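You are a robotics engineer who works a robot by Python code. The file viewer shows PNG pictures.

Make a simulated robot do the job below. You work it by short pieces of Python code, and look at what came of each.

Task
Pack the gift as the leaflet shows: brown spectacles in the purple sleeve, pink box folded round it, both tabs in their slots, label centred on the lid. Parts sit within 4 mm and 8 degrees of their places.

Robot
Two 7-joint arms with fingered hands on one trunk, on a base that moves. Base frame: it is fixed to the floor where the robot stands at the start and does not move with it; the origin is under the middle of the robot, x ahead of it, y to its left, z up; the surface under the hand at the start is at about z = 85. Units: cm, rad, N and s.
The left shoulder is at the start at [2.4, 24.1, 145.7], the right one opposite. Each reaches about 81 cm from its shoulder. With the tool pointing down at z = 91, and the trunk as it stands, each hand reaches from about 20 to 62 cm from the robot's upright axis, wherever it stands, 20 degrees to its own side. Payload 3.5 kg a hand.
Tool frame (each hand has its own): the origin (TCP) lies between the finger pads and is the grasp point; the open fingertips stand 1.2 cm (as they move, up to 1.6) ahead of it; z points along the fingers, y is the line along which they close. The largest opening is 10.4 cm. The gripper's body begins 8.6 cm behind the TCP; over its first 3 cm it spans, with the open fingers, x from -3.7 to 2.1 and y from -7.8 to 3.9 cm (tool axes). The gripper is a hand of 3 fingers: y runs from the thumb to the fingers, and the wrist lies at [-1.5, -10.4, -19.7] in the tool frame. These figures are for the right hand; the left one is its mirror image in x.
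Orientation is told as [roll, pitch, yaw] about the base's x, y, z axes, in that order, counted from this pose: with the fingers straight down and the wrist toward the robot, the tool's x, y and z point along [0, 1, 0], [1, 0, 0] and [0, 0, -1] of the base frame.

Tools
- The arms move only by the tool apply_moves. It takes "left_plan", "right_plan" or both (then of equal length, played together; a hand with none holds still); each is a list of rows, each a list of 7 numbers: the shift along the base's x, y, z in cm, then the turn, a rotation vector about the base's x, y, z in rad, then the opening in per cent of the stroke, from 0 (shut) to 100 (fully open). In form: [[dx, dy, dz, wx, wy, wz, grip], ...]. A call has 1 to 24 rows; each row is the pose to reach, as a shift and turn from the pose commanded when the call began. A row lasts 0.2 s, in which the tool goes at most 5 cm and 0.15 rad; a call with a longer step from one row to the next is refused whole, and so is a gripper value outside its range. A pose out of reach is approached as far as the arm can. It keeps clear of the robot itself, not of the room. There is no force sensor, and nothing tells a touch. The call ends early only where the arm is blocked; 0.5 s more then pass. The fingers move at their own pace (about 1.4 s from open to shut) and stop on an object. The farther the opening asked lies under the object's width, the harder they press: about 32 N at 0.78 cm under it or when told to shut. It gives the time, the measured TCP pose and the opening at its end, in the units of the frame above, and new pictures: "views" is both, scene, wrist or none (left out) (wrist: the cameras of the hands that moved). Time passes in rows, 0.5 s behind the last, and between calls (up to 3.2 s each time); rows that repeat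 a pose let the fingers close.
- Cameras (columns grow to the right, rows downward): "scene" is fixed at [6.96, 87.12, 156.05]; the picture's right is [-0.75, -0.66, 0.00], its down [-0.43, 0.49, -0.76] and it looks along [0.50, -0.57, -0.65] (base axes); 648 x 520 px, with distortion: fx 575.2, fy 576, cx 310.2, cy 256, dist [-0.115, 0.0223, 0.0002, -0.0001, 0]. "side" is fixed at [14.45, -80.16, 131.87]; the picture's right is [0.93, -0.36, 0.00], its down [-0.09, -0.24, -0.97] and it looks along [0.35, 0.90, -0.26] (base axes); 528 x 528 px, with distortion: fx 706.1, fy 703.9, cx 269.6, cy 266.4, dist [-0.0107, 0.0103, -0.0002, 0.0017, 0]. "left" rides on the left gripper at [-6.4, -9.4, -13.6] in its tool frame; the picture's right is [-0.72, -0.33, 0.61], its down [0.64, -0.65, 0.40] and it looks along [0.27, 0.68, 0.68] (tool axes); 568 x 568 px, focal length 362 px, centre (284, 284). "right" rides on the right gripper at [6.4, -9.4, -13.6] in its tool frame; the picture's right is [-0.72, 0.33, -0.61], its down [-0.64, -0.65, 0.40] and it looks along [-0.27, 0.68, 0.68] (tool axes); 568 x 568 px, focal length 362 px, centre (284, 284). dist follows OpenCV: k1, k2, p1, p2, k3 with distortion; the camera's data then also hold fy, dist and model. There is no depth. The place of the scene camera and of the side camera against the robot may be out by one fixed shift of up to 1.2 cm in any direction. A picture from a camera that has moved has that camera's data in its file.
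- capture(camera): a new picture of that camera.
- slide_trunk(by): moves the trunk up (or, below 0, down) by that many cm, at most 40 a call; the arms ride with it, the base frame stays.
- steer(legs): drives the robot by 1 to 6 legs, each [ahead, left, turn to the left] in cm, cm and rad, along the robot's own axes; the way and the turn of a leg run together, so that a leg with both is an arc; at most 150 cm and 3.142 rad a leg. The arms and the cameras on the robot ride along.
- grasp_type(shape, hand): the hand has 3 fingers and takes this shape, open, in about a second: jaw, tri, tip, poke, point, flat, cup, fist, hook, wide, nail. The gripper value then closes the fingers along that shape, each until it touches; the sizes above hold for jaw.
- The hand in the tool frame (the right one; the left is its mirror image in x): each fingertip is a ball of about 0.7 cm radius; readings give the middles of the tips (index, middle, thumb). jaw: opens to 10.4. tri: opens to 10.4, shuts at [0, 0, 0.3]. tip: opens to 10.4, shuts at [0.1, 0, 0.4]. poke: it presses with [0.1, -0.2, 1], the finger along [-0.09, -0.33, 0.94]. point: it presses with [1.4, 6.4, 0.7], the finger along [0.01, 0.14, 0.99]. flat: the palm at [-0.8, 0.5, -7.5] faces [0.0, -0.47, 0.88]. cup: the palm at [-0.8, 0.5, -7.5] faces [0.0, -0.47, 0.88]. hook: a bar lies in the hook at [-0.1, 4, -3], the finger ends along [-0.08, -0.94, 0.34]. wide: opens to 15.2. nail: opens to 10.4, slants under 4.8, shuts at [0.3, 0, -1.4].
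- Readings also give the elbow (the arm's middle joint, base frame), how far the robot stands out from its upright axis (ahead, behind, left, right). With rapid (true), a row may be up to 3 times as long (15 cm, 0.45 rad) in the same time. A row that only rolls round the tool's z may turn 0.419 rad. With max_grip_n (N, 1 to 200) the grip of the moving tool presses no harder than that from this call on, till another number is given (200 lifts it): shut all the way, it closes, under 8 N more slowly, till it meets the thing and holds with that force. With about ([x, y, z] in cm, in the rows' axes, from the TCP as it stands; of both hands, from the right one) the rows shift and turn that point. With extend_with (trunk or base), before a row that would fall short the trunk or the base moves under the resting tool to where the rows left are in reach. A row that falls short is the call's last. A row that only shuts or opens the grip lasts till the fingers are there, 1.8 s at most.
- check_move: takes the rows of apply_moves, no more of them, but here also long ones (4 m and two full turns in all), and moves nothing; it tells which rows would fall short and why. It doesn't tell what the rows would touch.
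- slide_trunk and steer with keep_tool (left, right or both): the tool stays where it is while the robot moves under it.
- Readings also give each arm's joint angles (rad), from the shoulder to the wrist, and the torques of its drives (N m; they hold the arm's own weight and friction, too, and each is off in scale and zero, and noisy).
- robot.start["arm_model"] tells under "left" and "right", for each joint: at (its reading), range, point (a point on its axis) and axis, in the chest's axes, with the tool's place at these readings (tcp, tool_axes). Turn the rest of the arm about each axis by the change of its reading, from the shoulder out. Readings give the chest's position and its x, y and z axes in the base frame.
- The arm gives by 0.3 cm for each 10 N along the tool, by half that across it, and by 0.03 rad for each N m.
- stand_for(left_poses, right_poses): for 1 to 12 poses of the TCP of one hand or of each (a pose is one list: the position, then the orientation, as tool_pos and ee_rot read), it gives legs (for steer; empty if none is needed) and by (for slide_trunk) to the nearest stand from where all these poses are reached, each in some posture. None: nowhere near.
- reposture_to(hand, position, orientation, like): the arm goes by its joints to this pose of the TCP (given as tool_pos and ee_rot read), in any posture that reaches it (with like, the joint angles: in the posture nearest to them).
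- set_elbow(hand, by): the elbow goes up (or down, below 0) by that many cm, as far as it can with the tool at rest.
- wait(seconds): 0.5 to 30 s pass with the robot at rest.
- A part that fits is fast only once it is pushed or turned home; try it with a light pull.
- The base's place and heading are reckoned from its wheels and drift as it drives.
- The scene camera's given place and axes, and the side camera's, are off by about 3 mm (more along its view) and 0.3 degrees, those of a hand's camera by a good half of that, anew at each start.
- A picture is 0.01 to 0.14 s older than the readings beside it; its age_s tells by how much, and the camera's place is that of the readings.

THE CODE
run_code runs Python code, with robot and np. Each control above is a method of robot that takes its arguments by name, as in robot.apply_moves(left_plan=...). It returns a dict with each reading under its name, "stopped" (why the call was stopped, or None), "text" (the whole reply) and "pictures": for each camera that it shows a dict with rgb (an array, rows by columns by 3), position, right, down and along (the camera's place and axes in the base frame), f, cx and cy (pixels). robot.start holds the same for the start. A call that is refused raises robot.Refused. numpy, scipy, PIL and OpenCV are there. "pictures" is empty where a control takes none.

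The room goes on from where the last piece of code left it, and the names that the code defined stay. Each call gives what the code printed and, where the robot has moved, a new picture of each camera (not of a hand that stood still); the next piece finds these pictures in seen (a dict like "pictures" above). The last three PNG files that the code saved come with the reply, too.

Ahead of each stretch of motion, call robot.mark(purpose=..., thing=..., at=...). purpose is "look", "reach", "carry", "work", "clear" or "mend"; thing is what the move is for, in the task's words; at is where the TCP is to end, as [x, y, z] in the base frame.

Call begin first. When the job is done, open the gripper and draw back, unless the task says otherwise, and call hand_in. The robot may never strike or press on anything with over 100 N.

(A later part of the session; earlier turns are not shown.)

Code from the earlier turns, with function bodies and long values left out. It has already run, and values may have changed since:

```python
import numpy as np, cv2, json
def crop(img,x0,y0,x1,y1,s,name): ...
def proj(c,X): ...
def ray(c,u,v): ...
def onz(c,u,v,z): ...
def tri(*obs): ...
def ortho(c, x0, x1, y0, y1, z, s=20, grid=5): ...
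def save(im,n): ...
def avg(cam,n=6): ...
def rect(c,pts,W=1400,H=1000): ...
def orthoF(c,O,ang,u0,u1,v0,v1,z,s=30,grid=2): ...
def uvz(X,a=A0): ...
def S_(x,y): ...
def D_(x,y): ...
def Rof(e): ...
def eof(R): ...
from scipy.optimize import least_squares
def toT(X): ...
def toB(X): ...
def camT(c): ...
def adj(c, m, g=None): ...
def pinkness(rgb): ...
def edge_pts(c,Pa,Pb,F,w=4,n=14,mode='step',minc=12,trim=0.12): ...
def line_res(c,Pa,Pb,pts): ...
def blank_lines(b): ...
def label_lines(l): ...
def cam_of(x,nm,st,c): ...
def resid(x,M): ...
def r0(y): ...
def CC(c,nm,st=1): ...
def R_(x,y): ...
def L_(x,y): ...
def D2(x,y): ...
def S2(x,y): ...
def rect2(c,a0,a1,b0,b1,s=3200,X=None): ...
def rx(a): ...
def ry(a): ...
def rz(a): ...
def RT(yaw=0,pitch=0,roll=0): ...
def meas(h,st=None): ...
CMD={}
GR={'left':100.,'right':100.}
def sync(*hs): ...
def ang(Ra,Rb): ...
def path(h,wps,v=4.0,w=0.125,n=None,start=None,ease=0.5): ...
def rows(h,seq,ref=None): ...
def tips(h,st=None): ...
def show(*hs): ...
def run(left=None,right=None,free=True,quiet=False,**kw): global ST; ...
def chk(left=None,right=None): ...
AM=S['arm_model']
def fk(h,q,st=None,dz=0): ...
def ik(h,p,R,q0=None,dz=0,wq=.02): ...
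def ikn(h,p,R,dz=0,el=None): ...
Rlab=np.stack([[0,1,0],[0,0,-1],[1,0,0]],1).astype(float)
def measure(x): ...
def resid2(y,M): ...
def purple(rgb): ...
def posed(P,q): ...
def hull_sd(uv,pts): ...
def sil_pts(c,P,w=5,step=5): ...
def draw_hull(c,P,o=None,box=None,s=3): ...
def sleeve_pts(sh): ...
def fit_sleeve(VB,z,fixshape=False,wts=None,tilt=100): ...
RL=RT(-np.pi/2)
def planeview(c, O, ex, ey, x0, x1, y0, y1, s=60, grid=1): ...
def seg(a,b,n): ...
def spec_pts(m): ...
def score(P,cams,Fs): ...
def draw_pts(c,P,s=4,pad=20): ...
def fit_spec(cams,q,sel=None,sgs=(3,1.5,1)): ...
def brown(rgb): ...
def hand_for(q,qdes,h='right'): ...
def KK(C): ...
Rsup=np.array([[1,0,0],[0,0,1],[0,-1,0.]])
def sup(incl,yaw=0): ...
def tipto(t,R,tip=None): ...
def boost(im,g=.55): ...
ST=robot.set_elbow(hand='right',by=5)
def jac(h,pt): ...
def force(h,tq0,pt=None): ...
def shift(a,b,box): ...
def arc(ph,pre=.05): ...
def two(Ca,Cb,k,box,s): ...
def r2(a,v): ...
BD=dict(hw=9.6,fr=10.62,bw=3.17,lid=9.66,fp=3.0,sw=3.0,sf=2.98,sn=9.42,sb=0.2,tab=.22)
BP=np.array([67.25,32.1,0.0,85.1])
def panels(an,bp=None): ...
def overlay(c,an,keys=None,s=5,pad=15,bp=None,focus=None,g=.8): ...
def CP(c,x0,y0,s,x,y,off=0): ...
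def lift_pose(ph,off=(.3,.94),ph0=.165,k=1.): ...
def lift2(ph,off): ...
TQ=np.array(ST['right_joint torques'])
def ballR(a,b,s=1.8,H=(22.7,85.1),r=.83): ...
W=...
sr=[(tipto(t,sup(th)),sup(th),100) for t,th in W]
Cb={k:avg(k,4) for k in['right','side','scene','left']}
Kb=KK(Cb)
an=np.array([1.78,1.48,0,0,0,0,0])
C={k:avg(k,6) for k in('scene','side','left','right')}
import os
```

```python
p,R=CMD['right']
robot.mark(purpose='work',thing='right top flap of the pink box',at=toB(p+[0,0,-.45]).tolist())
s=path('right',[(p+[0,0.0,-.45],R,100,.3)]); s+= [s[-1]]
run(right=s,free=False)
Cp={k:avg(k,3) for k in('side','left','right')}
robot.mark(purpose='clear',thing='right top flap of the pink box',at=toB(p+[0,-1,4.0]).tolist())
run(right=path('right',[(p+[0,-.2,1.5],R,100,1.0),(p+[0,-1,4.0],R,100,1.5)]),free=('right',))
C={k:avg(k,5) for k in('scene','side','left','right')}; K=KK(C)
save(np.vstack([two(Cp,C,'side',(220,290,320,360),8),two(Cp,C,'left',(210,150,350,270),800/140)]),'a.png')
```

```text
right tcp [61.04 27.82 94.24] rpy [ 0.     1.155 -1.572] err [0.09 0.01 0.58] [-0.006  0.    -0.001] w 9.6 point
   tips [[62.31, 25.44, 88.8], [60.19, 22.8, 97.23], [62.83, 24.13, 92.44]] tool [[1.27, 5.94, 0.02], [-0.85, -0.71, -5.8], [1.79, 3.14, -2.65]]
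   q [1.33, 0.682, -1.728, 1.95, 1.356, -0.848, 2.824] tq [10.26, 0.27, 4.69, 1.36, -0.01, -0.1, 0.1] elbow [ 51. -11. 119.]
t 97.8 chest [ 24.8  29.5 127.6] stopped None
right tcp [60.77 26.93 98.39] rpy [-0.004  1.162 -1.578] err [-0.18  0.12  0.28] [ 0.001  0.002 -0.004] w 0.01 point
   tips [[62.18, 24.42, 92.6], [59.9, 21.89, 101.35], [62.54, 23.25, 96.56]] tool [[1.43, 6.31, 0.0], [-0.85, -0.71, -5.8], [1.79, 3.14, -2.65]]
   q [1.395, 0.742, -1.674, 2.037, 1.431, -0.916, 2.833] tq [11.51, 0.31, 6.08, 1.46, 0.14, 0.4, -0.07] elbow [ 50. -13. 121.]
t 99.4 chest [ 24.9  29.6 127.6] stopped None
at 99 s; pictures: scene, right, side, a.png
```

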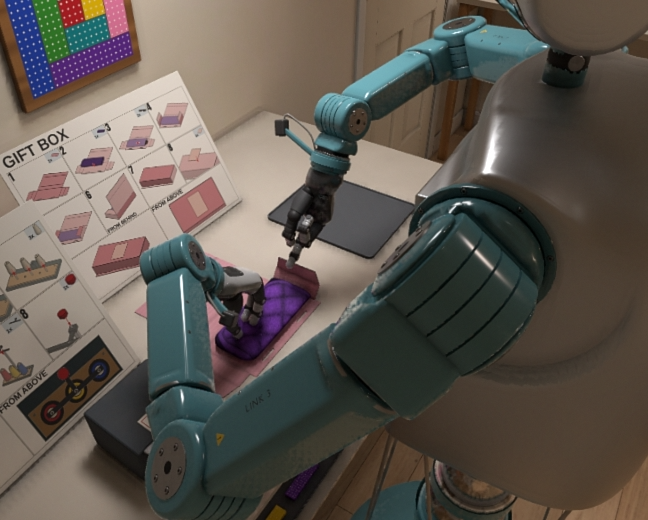

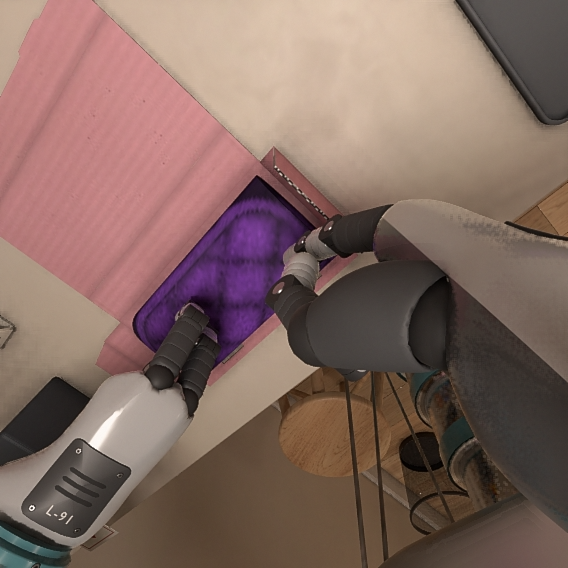

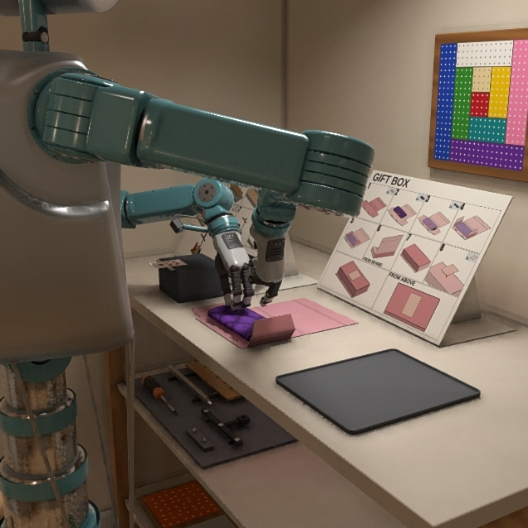

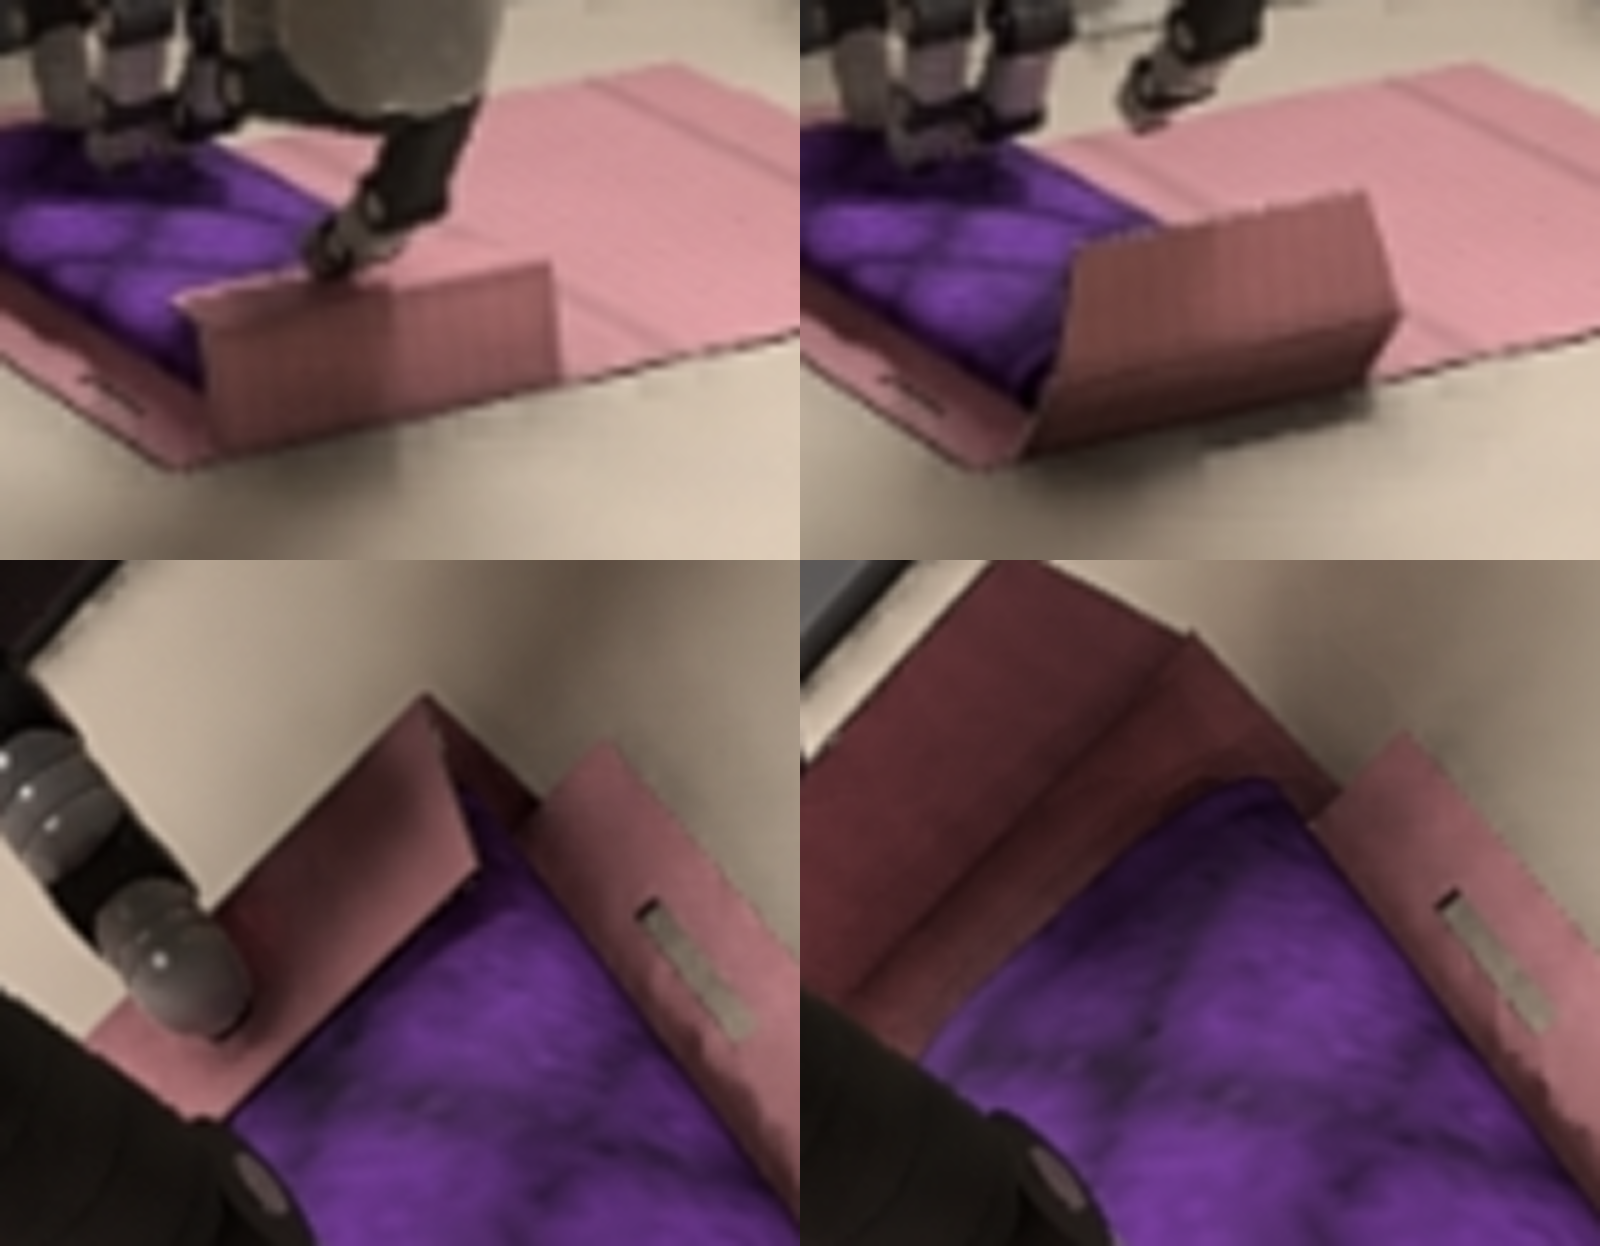

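```python
def pts_model(a,b,s=-1):
    P=panels([a,b,a,b,0,0,0]); n='R' if s<0 else 'L'
    return dict(wn=P['wall'+n][1],wf=P['wall'+n][2],fn=P['flap'+n][1],ff=P['flap'+n][2],hn=P['wall'+n][0],hf=P['wall'+n][3])
sd=lambda x,y:(220+(x-800+.5)/8-.5,290+(y+.5)/8-.5)
lf=lambda x,y:(210+(x-800+.5)/(800/140)-.5,150+(y-560+.5)/(800/140)-.5)
obs=[('side','wf',sd(1400,312)),('side','ff',sd(1363,190)),('side','fn',sd(1075,245)),('side','hn',sd(1015,455)),('left','wn',lf(1192,632)),('left','hn',lf(1338,793)),('right','wf',(274,147))]
def res(x): 
    M=pts_model(*x); return np.concatenate([proj(K[c],M[k][None])[0]-uv for c,k,uv in obs])
r=least_squares(res,[1,1]); print(np.degrees(r.x),r.fun.round(1))
an=[*r.x,0,0,0,0,0]
ims=[overlay(K[k],an,['wallR','flapR','base','slotR'],s=5,focus=['wallR','flapR']) for k in('side','left','right','scene')]
H=max(i.shape[0] for i in ims); save(np.hstack([np.pad(i,((0,H-i.shape[0]),(0,4),(0,0))) for i in ims]),'a.png')
```

```text
[59.061 28.46 ] [-0.7 -1.4  0.6 -0.6  0.  -0.4 -0.8  0.6  0.8 -2.5  2.  -1.6  3.8  2.6]
at 99 s; pictures: none, as the robot has not moved
```

View a.png

```text
The path a.png is not an absolute path, it should start with `/`. Maybe you meant /a.png?
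```

```python
save(np.hstack([np.pad(i,((0,H-i.shape[0]),(0,4),(0,0))) for i in ims]),'c.png'); print(os.getcwd(), [i.shape for i in ims]); print(os.listdir('pics')[:10])
```

```text
/workdir/runs/start0 [(322, 391, 3), (773, 793, 3), (658, 682, 3), (378, 388, 3)]
['213_right.png', '294_right.json', '001_scene.png', '308_scene.json', '273_left.json', '544_left.json', '021_right.json', '438_right.json', '090_right.png', '014_left.png']
at 99 s; pictures: none, as the robot has not moved
```

View /workdir/runs/start0/c.png

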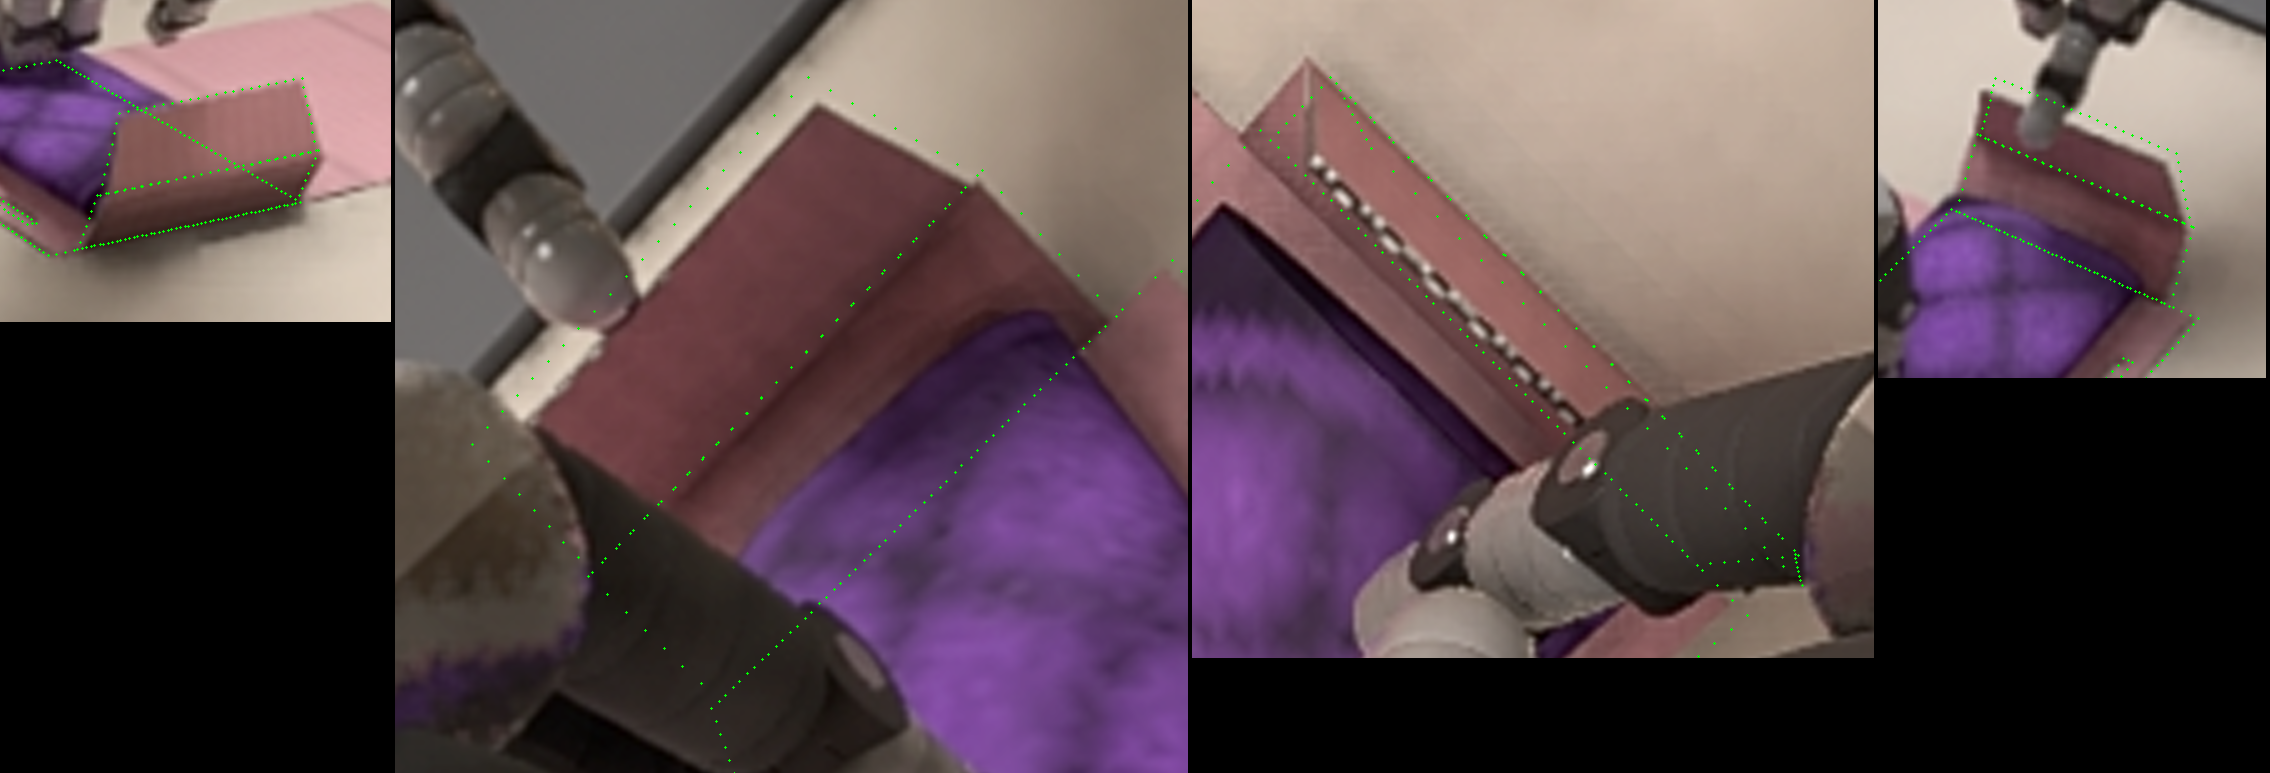

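```python
def ovorg(c,an,keys,s,pad,focus,bp=None):
    Pn=panels(an,bp); U=[]
    for k in focus:
        v=Pn[k]; Q=np.vstack([seg(v[i],v[(i+1)%4],max(3,int(np.linalg.norm(v[i]-v[(i+1)%4])*3))) for i in range(4)]); U.append(proj(c,Q))
    return np.clip((np.vstack(U).min(0)-pad)*s,0,None).astype(int)
org={k:ovorg(K[k],an,None,5,15,['wallR','flapR']) for k in K}; x0={'side':0,'left':395,'right':1192,'scene':1878}
px=lambda k,x,y:((x-x0[k]+org[k][0]+.5)/5-.5,(y+org[k][1]+.5)/5-.5)
obs=[('side','wf',sd(1400,312)),('side','ff',sd(1363,190)),('side','fn',sd(1075,245)),('side','hn',sd(1015,455)),('left','wn',lf(1192,632)),('left','hn',lf(1338,793)),
     ('left','fn',px('left',818,102)),('right','wf',px('right',1307,58)),('right','ff',px('right',1312,158)),('right','hf',px('right',1240,135)),('scene','ff',px('scene',1984,90)),('scene','fn',px('scene',2167,163))]
def res(x):
    M=pts_model(*x[:2]); off={'side':x[2:5],'left':x[5:8],'right':x[8:11],'scene':x[11:14]}
    return np.r_[np.concatenate([proj(K[c],(M[k]+off[c])[None])[0]-uv for c,k,uv in obs]),x[2:]/.15]
r=least_squares(res,np.r_[1,1,np.zeros(12)]); print(np.degrees(r.x[:2]),r.x[2:].round(2),r.fun[:24].round(1))
print(AM['right']['range'],AM['left']['range'])
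def Rhold(psi,yaw=0,roll=0):
    z=np.array([np.cos(psi),0,-np.sin(psi)]); y=np.array([0,1.,0]); return rz(yaw)@rx(roll)@np.c_[np.cross(y,z),y,z]
for psi in(90,60,45,35,30,20):
    for p in([60,28,88.5],[60,32.3,88.5],[52,32.3,90]):
        q,e=ik('right',np.array(p),Rhold(np.radians(psi))); q2,e2,el=ikn('right',np.array(p),Rhold(np.radians(psi)))
        print(psi,p,q.round(2),round(e,2),'|',q2.round(2),round(e2,2),el.round(0))
print(ST.keys()); print(ST['text'][-900:])
```

```text
[54.728 43.359] [ 0.07 -0.04 -0.01  0.15  0.01 -0.03  0.36  0.22  0.02  0.06  0.08 -0.04] [ 0.3 -0.4 -0.  -0.3 -0.5 -0.1 -0.4  0.7 -0.1 -0.8  0.8  0.  -0.4  0.3  0.4 -0.1  0.6  0.6  0.2 -0.4  0.6 -0.5  0.1  0.1]
[[-1.15192, 2.96706], [-0.40143, 2.56563], [-2.56563, 2.56563], [0.03491, 2.51327], [-2.86234, 2.86234], [-2.00713, 2.00713], [-3.00197, 3.00197]] [[-1.15192, 2.96706], [-0.40143, 2.56563], [-2.56563, 2.56563], [0.03491, 2.51327], [-2.86234, 2.86234], [-2.00713, 2.00713], [-3.00197, 3.00197]]
90 [60, 28, 88.5] [ 0.01 -0.38 -0.5   1.95  2.84  1.66  1.99] 10.72 | [ 0.95  0.51 -1.33  1.75  1.26 -0.97 -0.5 ] 0.0 [ 48.  -7. 110.]
90 [60, 32.3, 88.5] [ 0.   -0.38 -0.59  1.89  2.84  1.56  2.11] 10.54 | [ 1.    0.39 -1.38  1.68  1.22 -0.95 -0.42] 0.0 [ 50.  -4. 110.]
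90 [52, 32.3, 90] [-0.2  -0.38 -0.67  2.13  2.84  1.68  2.05] 8.16 | [ 0.9   0.46 -1.39  2.01  0.98 -1.03 -0.15] 0.0 [ 48.  -5. 109.]
60 [60, 28, 88.5] [ 0.34  0.52 -1.25  2.1   2.84  0.88  2.98] 7.13 | [ 0.56  0.55 -1.14  2.07  0.46 -0.95 -0.47] 0.0 [ 40.  -8. 104.]
60 [60, 32.3, 88.5] [ 0.37  0.38 -1.27  2.02  2.84  0.94  2.98] 6.83 | [ 0.66  0.43 -1.27  1.99  0.39 -0.97 -0.34] 0.0 [ 43.  -5. 104.]
60 [52, 32.3, 90] [ 0.32  0.43 -1.38  2.24  2.84  1.12  2.98] 4.76 | [ 0.44  0.43 -1.24  2.24  0.18 -1.16 -0.33] 0.0 [ 38.  -5. 101.]
45 [60, 28, 88.5] [ 0.44  0.58 -1.32  2.09  2.84  0.8   2.98] 2.7 | [ 0.34  0.53 -1.07  2.11  0.09 -0.84 -0.55] 0.0 [ 35.  -8. 101.]
45 [60, 32.3, 88.5] [ 0.48  0.44 -1.36  2.02  2.84  0.87  2.98] 2.53 | [ 0.39  0.4  -1.15  2.03  0.02 -0.89 -0.5 ] 0.0 [ 37.  -4. 100.]
45 [52, 32.3, 90] [ 0.45  0.48 -1.48  2.24  2.84  1.08  2.98] 0.58 | [ 0.17  0.41 -1.17  2.24 -0.19 -1.02 -0.52] 0.0 [30. -4. 99.]
35 [60, 28, 88.5] [ 0.5   0.61 -1.37  2.09  2.81  0.77  2.98] 0.0 | [ 0.23  0.52 -1.07  2.09 -0.18 -0.7  -0.53] 0.0 [ 32.  -7. 101.]
35 [60, 32.3, 88.5] [ 0.53  0.47 -1.41  2.01  2.8   0.84  2.98] 0.0 | [ 0.26  0.39 -1.12  2.01 -0.24 -0.76 -0.53] 0.0 [33. -4. 99.]
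35 [52, 32.3, 90] [ 0.39  0.48 -1.51  2.2   2.62  1.01  2.98] 0.0 | [ 0.07  0.42 -1.19  2.2  -0.45 -0.86 -0.51] 0.0 [27. -4. 99.]
30 [60, 28, 88.5] [ 0.41  0.6  -1.33  2.07  2.66  0.72  2.98] 0.0 | [ 0.19  0.52 -1.08  2.07 -0.34 -0.63 -0.47] 0.0 [ 31.  -7. 100.]
30 [60, 32.3, 88.5] [ 0.46  0.46 -1.39  1.99  2.66  0.8   2.98] 0.0 | [ 0.23  0.39 -1.14  1.99 -0.39 -0.7  -0.47] 0.0 [32. -4. 99.]
30 [52, 32.3, 90] [ 0.33  0.48 -1.49  2.17  2.48  0.96  2.98] 0.0 | [ 0.03  0.42 -1.2   2.17 -0.6  -0.79 -0.46] 0.0 [26. -4. 99.]
20 [60, 28, 88.5] [ 0.2   0.54 -1.17  1.99  2.35  0.56  2.98] 0.0 | [ 0.11  0.51 -1.07  1.99 -0.74 -0.5  -0.29] 0.0 [ 29.  -7. 100.]
20 [60, 32.3, 88.5] [ 0.27  0.42 -1.27  1.92  2.34  0.65  2.98] 0.0 | [ 0.16  0.39 -1.14  1.92 -0.76 -0.57 -0.3 ] 0.0 [30. -4. 99.]
20 [52, 32.3, 90] [ 0.14  0.47 -1.38  2.08  2.17  0.79  2.98] 0.0 | [-0.07  0.41 -1.16  2.08 -0.93 -0.62 -0.34] 0.0 [24. -4. 99.]
dict_keys(['stopped', 'text', 't', 'left_tool_pos', 'left_ee_rot', 'left_gripper_width', 'left_shape', 'left_fingertips', 'left_joint angles', 'left_joint torques', 'left_elbow', 'right_tool_pos', 'right_ee_rot', 'right_gripper_width', 'right_shape', 'right_fingertips', 'right_joint angles', 'right_joint torques', 'right_elbow', "right joints allow a turn about the tool's z of", 'trunk travel left (down, up)', 'robot x, y, heading', 'stands out', 'chest position', 'chest axes', 'pictures'])
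1.12, 1.76, 0.36], [-0.01, -1.74, 0.29]]
left_joint angles: [0.641, 0.503, -0.813, 1.737, 1.187, -1.286, -0.775]
left_joint torques: [5.62, 1.88, 0.76, 0.87, -0.35, 0.01, -0.15]
left_elbow: [33.19, 71.98, 105.14]
right_tool_pos: [56.06, 35.71, 98.39]
right_ee_rot: [-0.004, 1.162, -1.428]
right_gripper_width: 0.01
right_shape: point
right_fingertips: [[1.43, 6.31, 0.0], [-0.85, -0.71, -5.8], [1.79, 3.14, -2.65]]
right_joint angles: [1.395, 0.742, -1.674, 2.037, 1.431, -0.916, 2.833]
right_joint torques: [11.51, 0.31, 6.08, 1.46, 0.14, 0.4, -0.07]
right_elbow: [51.4, -5.53, 121.28]
right joints allow a turn about the tool's z of: [1.571, -1.92]
trunk travel left (down, up): [-37.1, 38.3]
robot x, y, heading: [17.76, 32.53, 0.147]
stands out: [47.1, 24.0, 44.3, 48.6]
chest position: [20.16, 32.94, 127.6]
chest axes: [[0.9865, 0.1438, -0.0778], [-0.1443, 0.9895, 0.0], [0.077, 0.0113, 0.997]]
at 99 s; pictures: none, as the robot has not moved
```

```python
ims=[]
for i in range(5,24):
    Cq=globals().get('C%d'%i)
    if Cq is None: continue
    for k in('right','left'):
        if k in Cq:
            im=cv2.resize(Cq[k]['rgb'],(240,240)).copy(); cv2.putText(im,'%d %s'%(i,k),(3,15),0,.5,(255,255,0),1); ims.append(im)
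while len(ims)%8: ims.append(np.zeros((240,240,3),np.uint8))
save(np.vstack([np.hstack(ims[i:i+8]) for i in range(0,len(ims),8)]),'sheet.png')
```

```text
at 99 s; pictures: sheet.png
```

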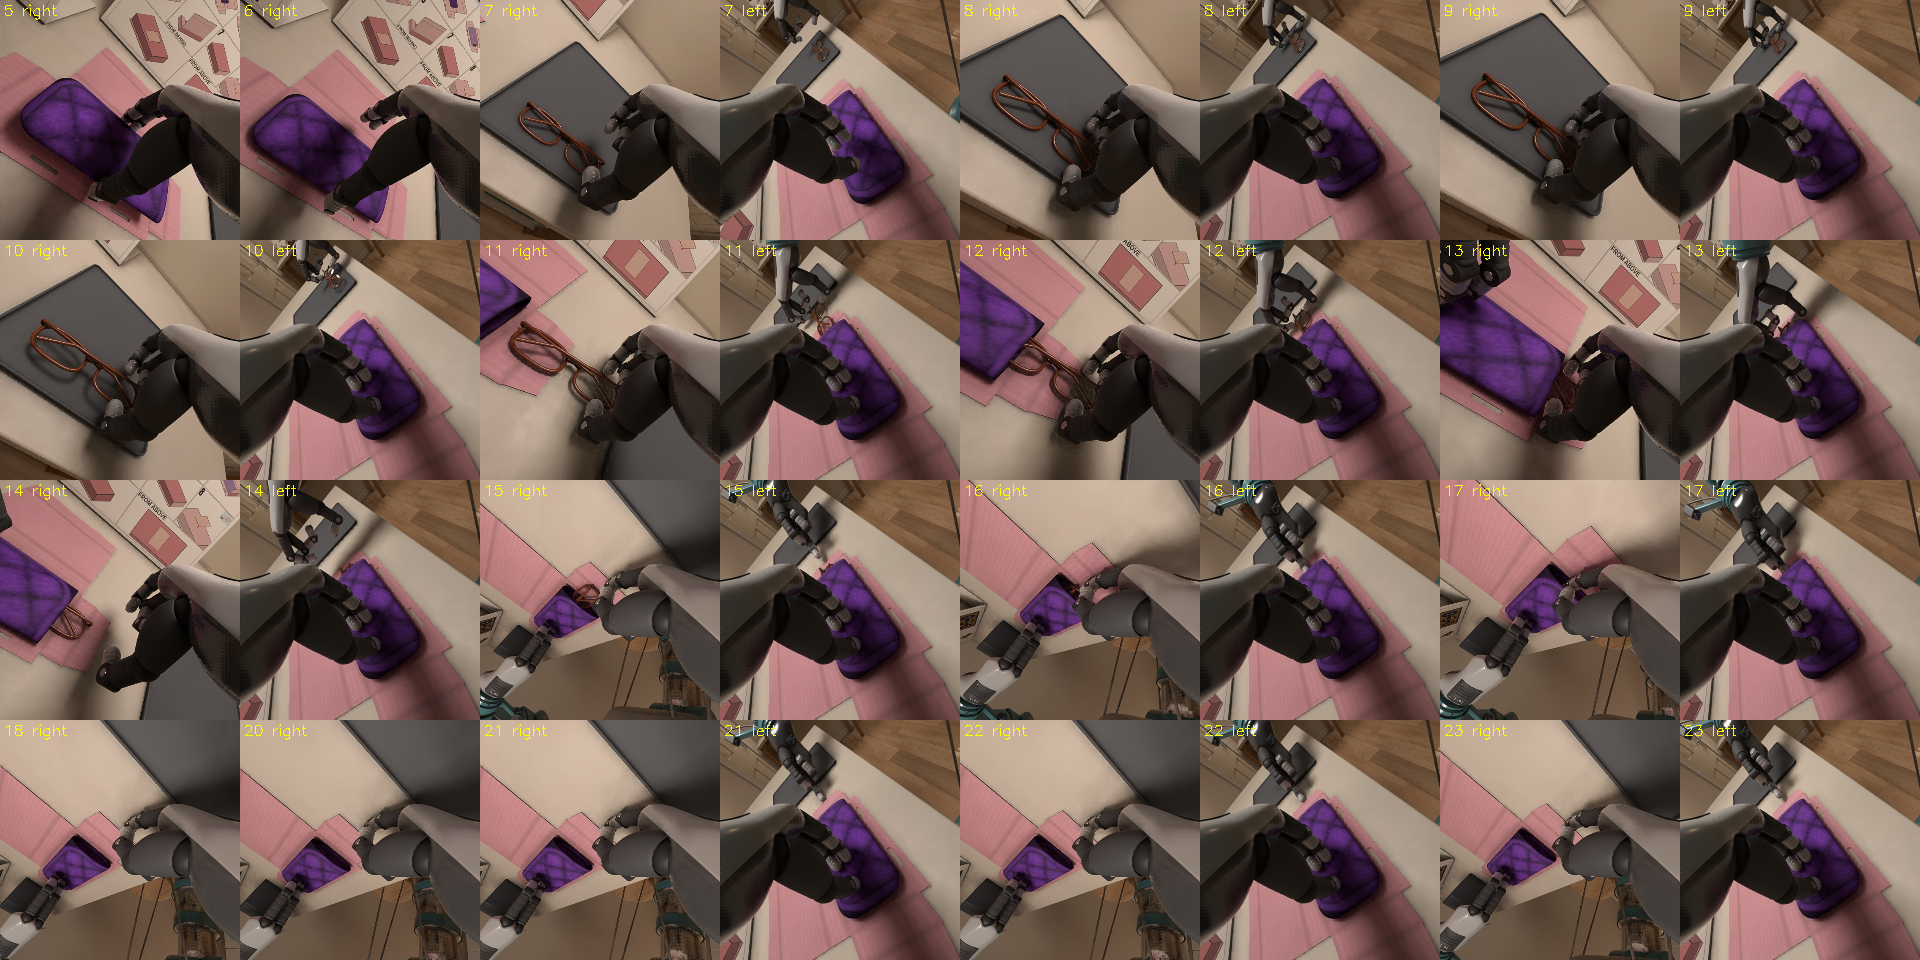

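```python
def z(im,box,s): x0,y0,x1,y1=box; return cv2.resize(boost(im[y0:y1,x0:x1],.6),None,fx=s,fy=s,interpolation=cv2.INTER_CUBIC)
print([ (i,list(globals()['C%d'%i].keys())) for i in (7,8,9,10,11,12,13,14)])
save(np.vstack([np.hstack([z(globals()['C%d'%i]['left']['rgb'],(110,40,290,220),4) for i in(11,12,14)]),np.hstack([z(globals()['C%d'%i]['right']['rgb'],(200,230,440,470),3) for i in(7,8,10)])]),'n1.png')
save(np.hstack([z(globals()['C%d'%i]['side']['rgb'],(250,230,430,410),4) for i in(7,8,11) if 'side' in globals()['C%d'%i]]),'n2.png')
```

```text
[(7, ['right', 'side', 'left', 'scene']), (8, ['right', 'left', 'side']), (9, ['right', 'left']), (10, ['right', 'left', 'side']), (11, ['right', 'left', 'side', 'scene']), (12, ['right', 'left']), (13, ['right', 'left']), (14, ['right', 'left', 'side', 'scene'])]
at 99 s; pictures: none, as the robot has not moved
```

View /workdir/runs/start0/n1.png

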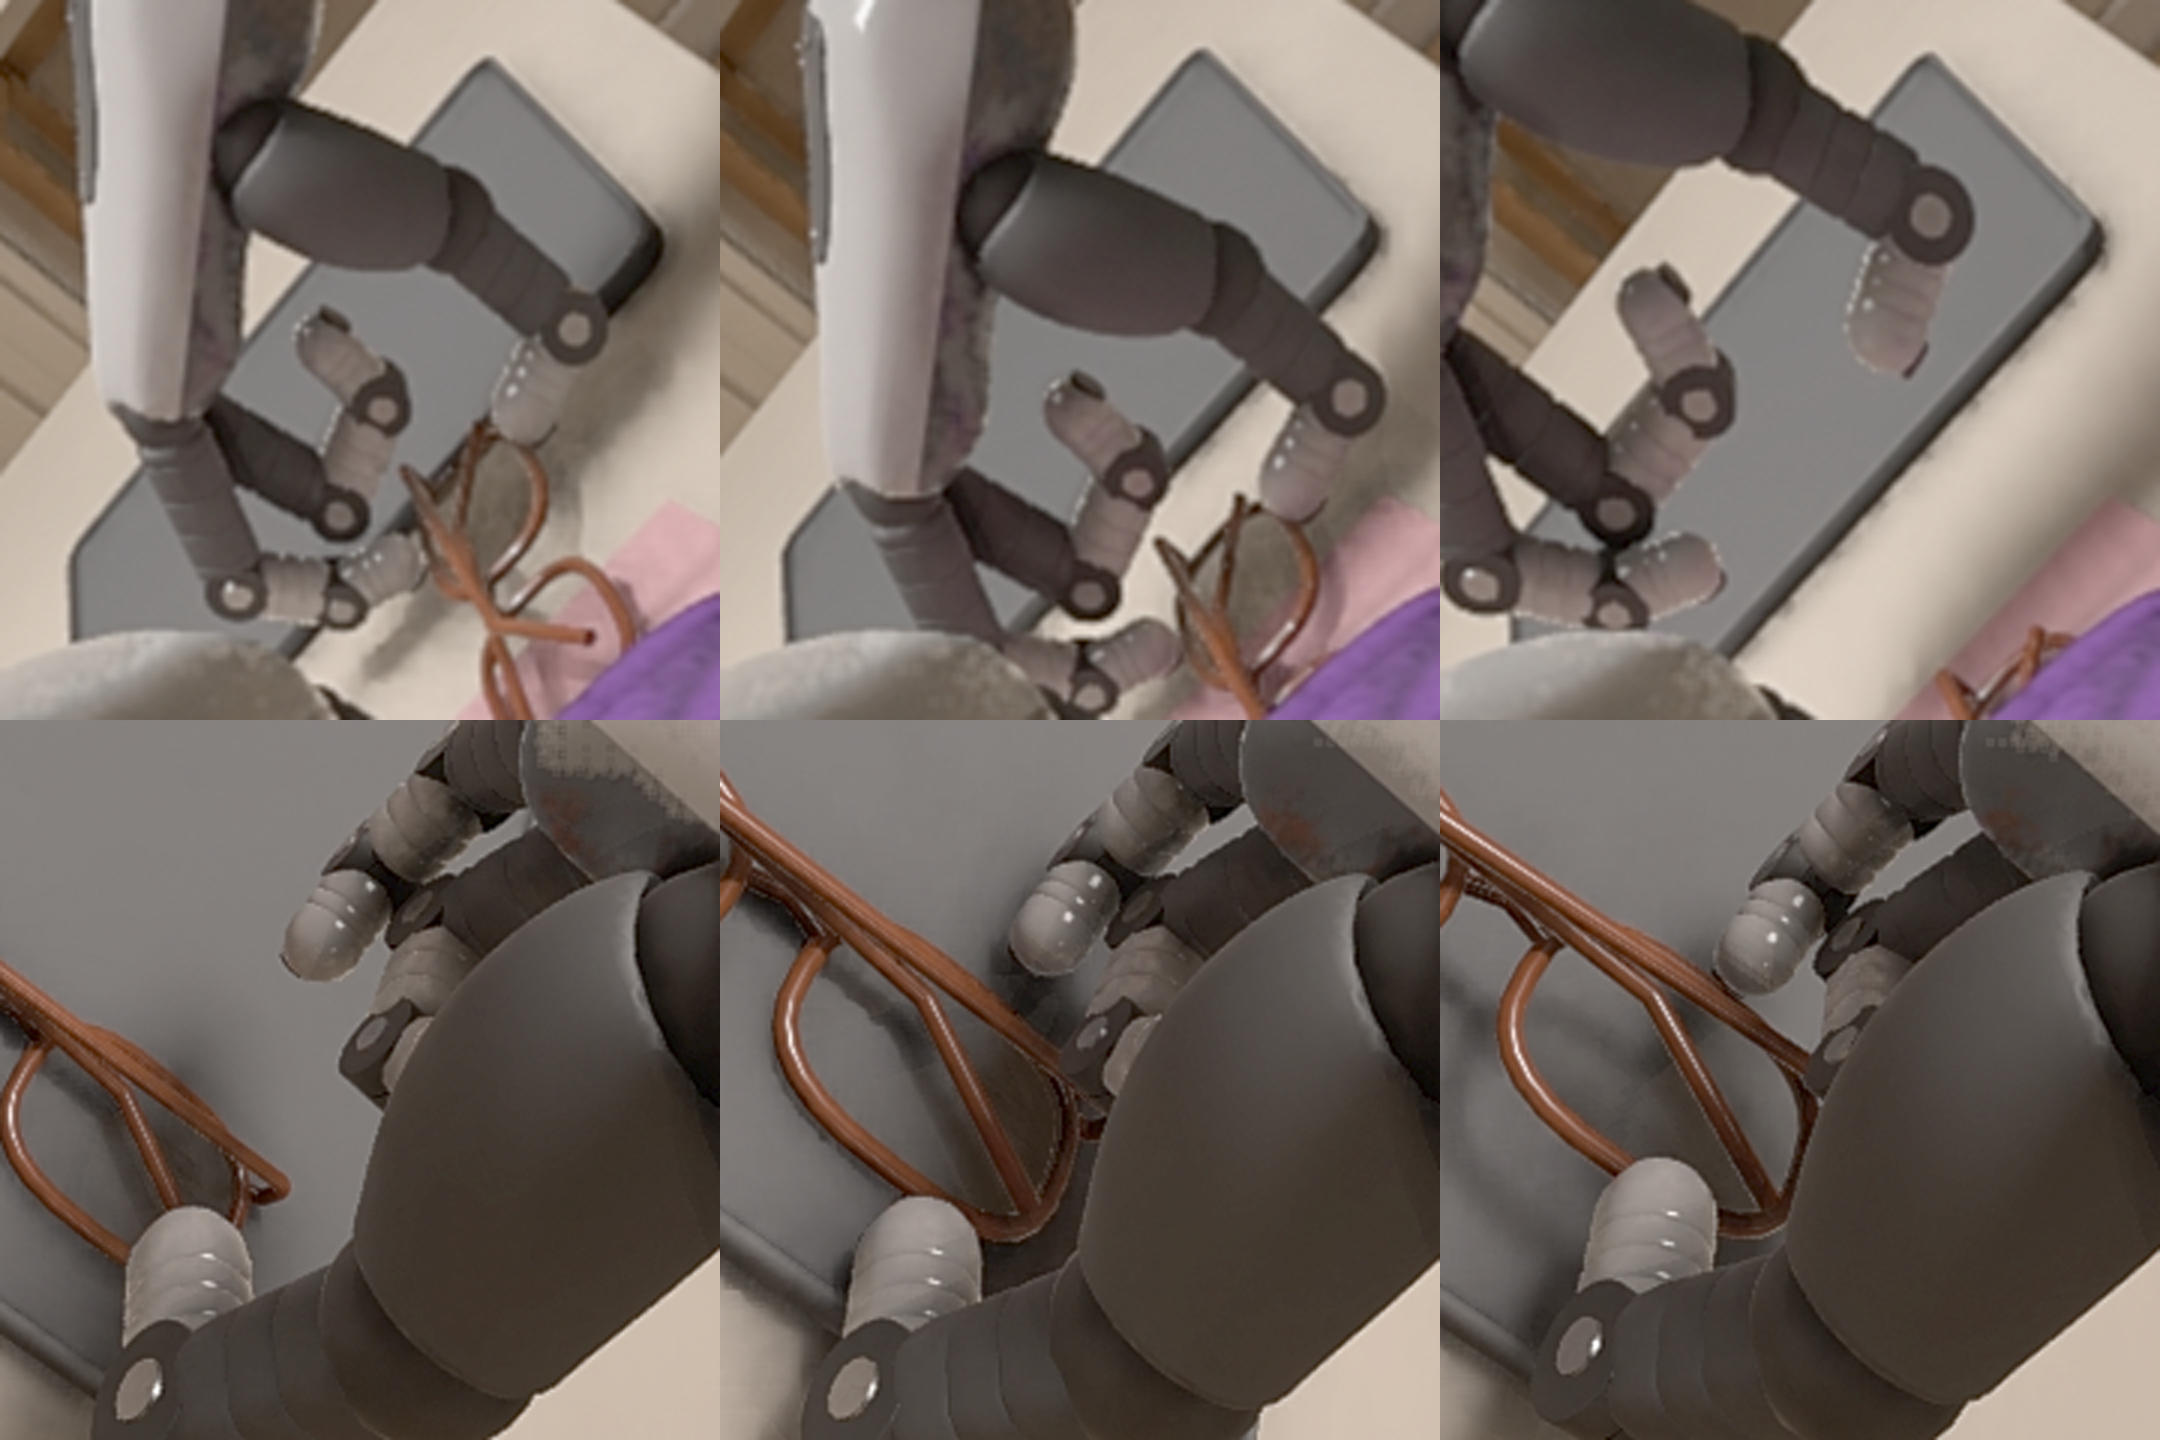

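View /workdir/runs/start0/n2.png

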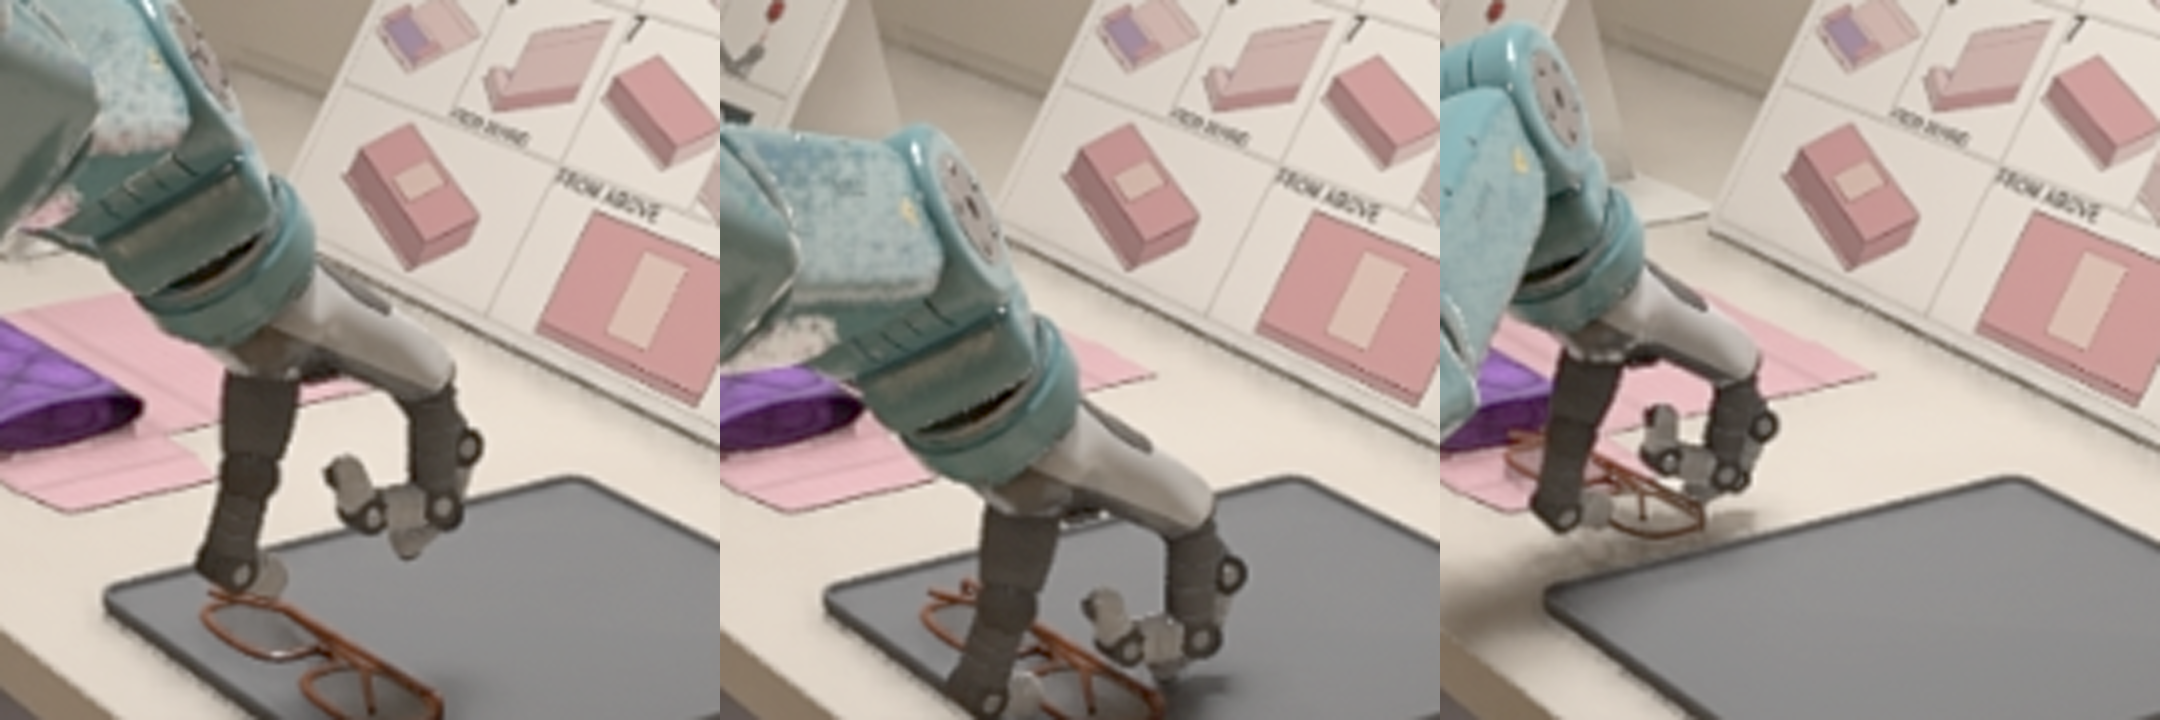

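```python
def toolpose(c,h):
    sg=1 if h=='right' else -1
    M=np.array([[-0.72,0.33*sg,-0.61*sg],[-0.64*sg,-0.65,0.40],[-0.27*sg,0.68,0.68]]).T
    U,_,Vt=np.linalg.svd(M); M=U@Vt
    ct=camT(c); W=np.c_[ct['right'],ct['down'],ct['along']]; R=W@M.T
    return ct['position']-R@np.array([6.4*sg,-9.4,-13.6]),R
out=[]
for i in(11,14):
    Cq=globals()['C%d'%i]; p,R=toolpose(Cq['right'],'right'); print(p.round(2),eof(R).round(3))
    Kq=KK(Cq); c=dict(Kq['left']); c['rgb']=boost(c['rgb'],.6)
    out.append(planeview(c,p+R[:,0]*.3,R[:,1],-R[:,2],-9,9,-1,13,s=55))
save(np.hstack(out),'n3.png')
```

```text
[62.51 11.55 85.21] [ 0.091  0.025 -0.018]
[62.55 17.13 89.85] [ 0.117  0.02  -0.019]
at 99 s; pictures: n3.png
```

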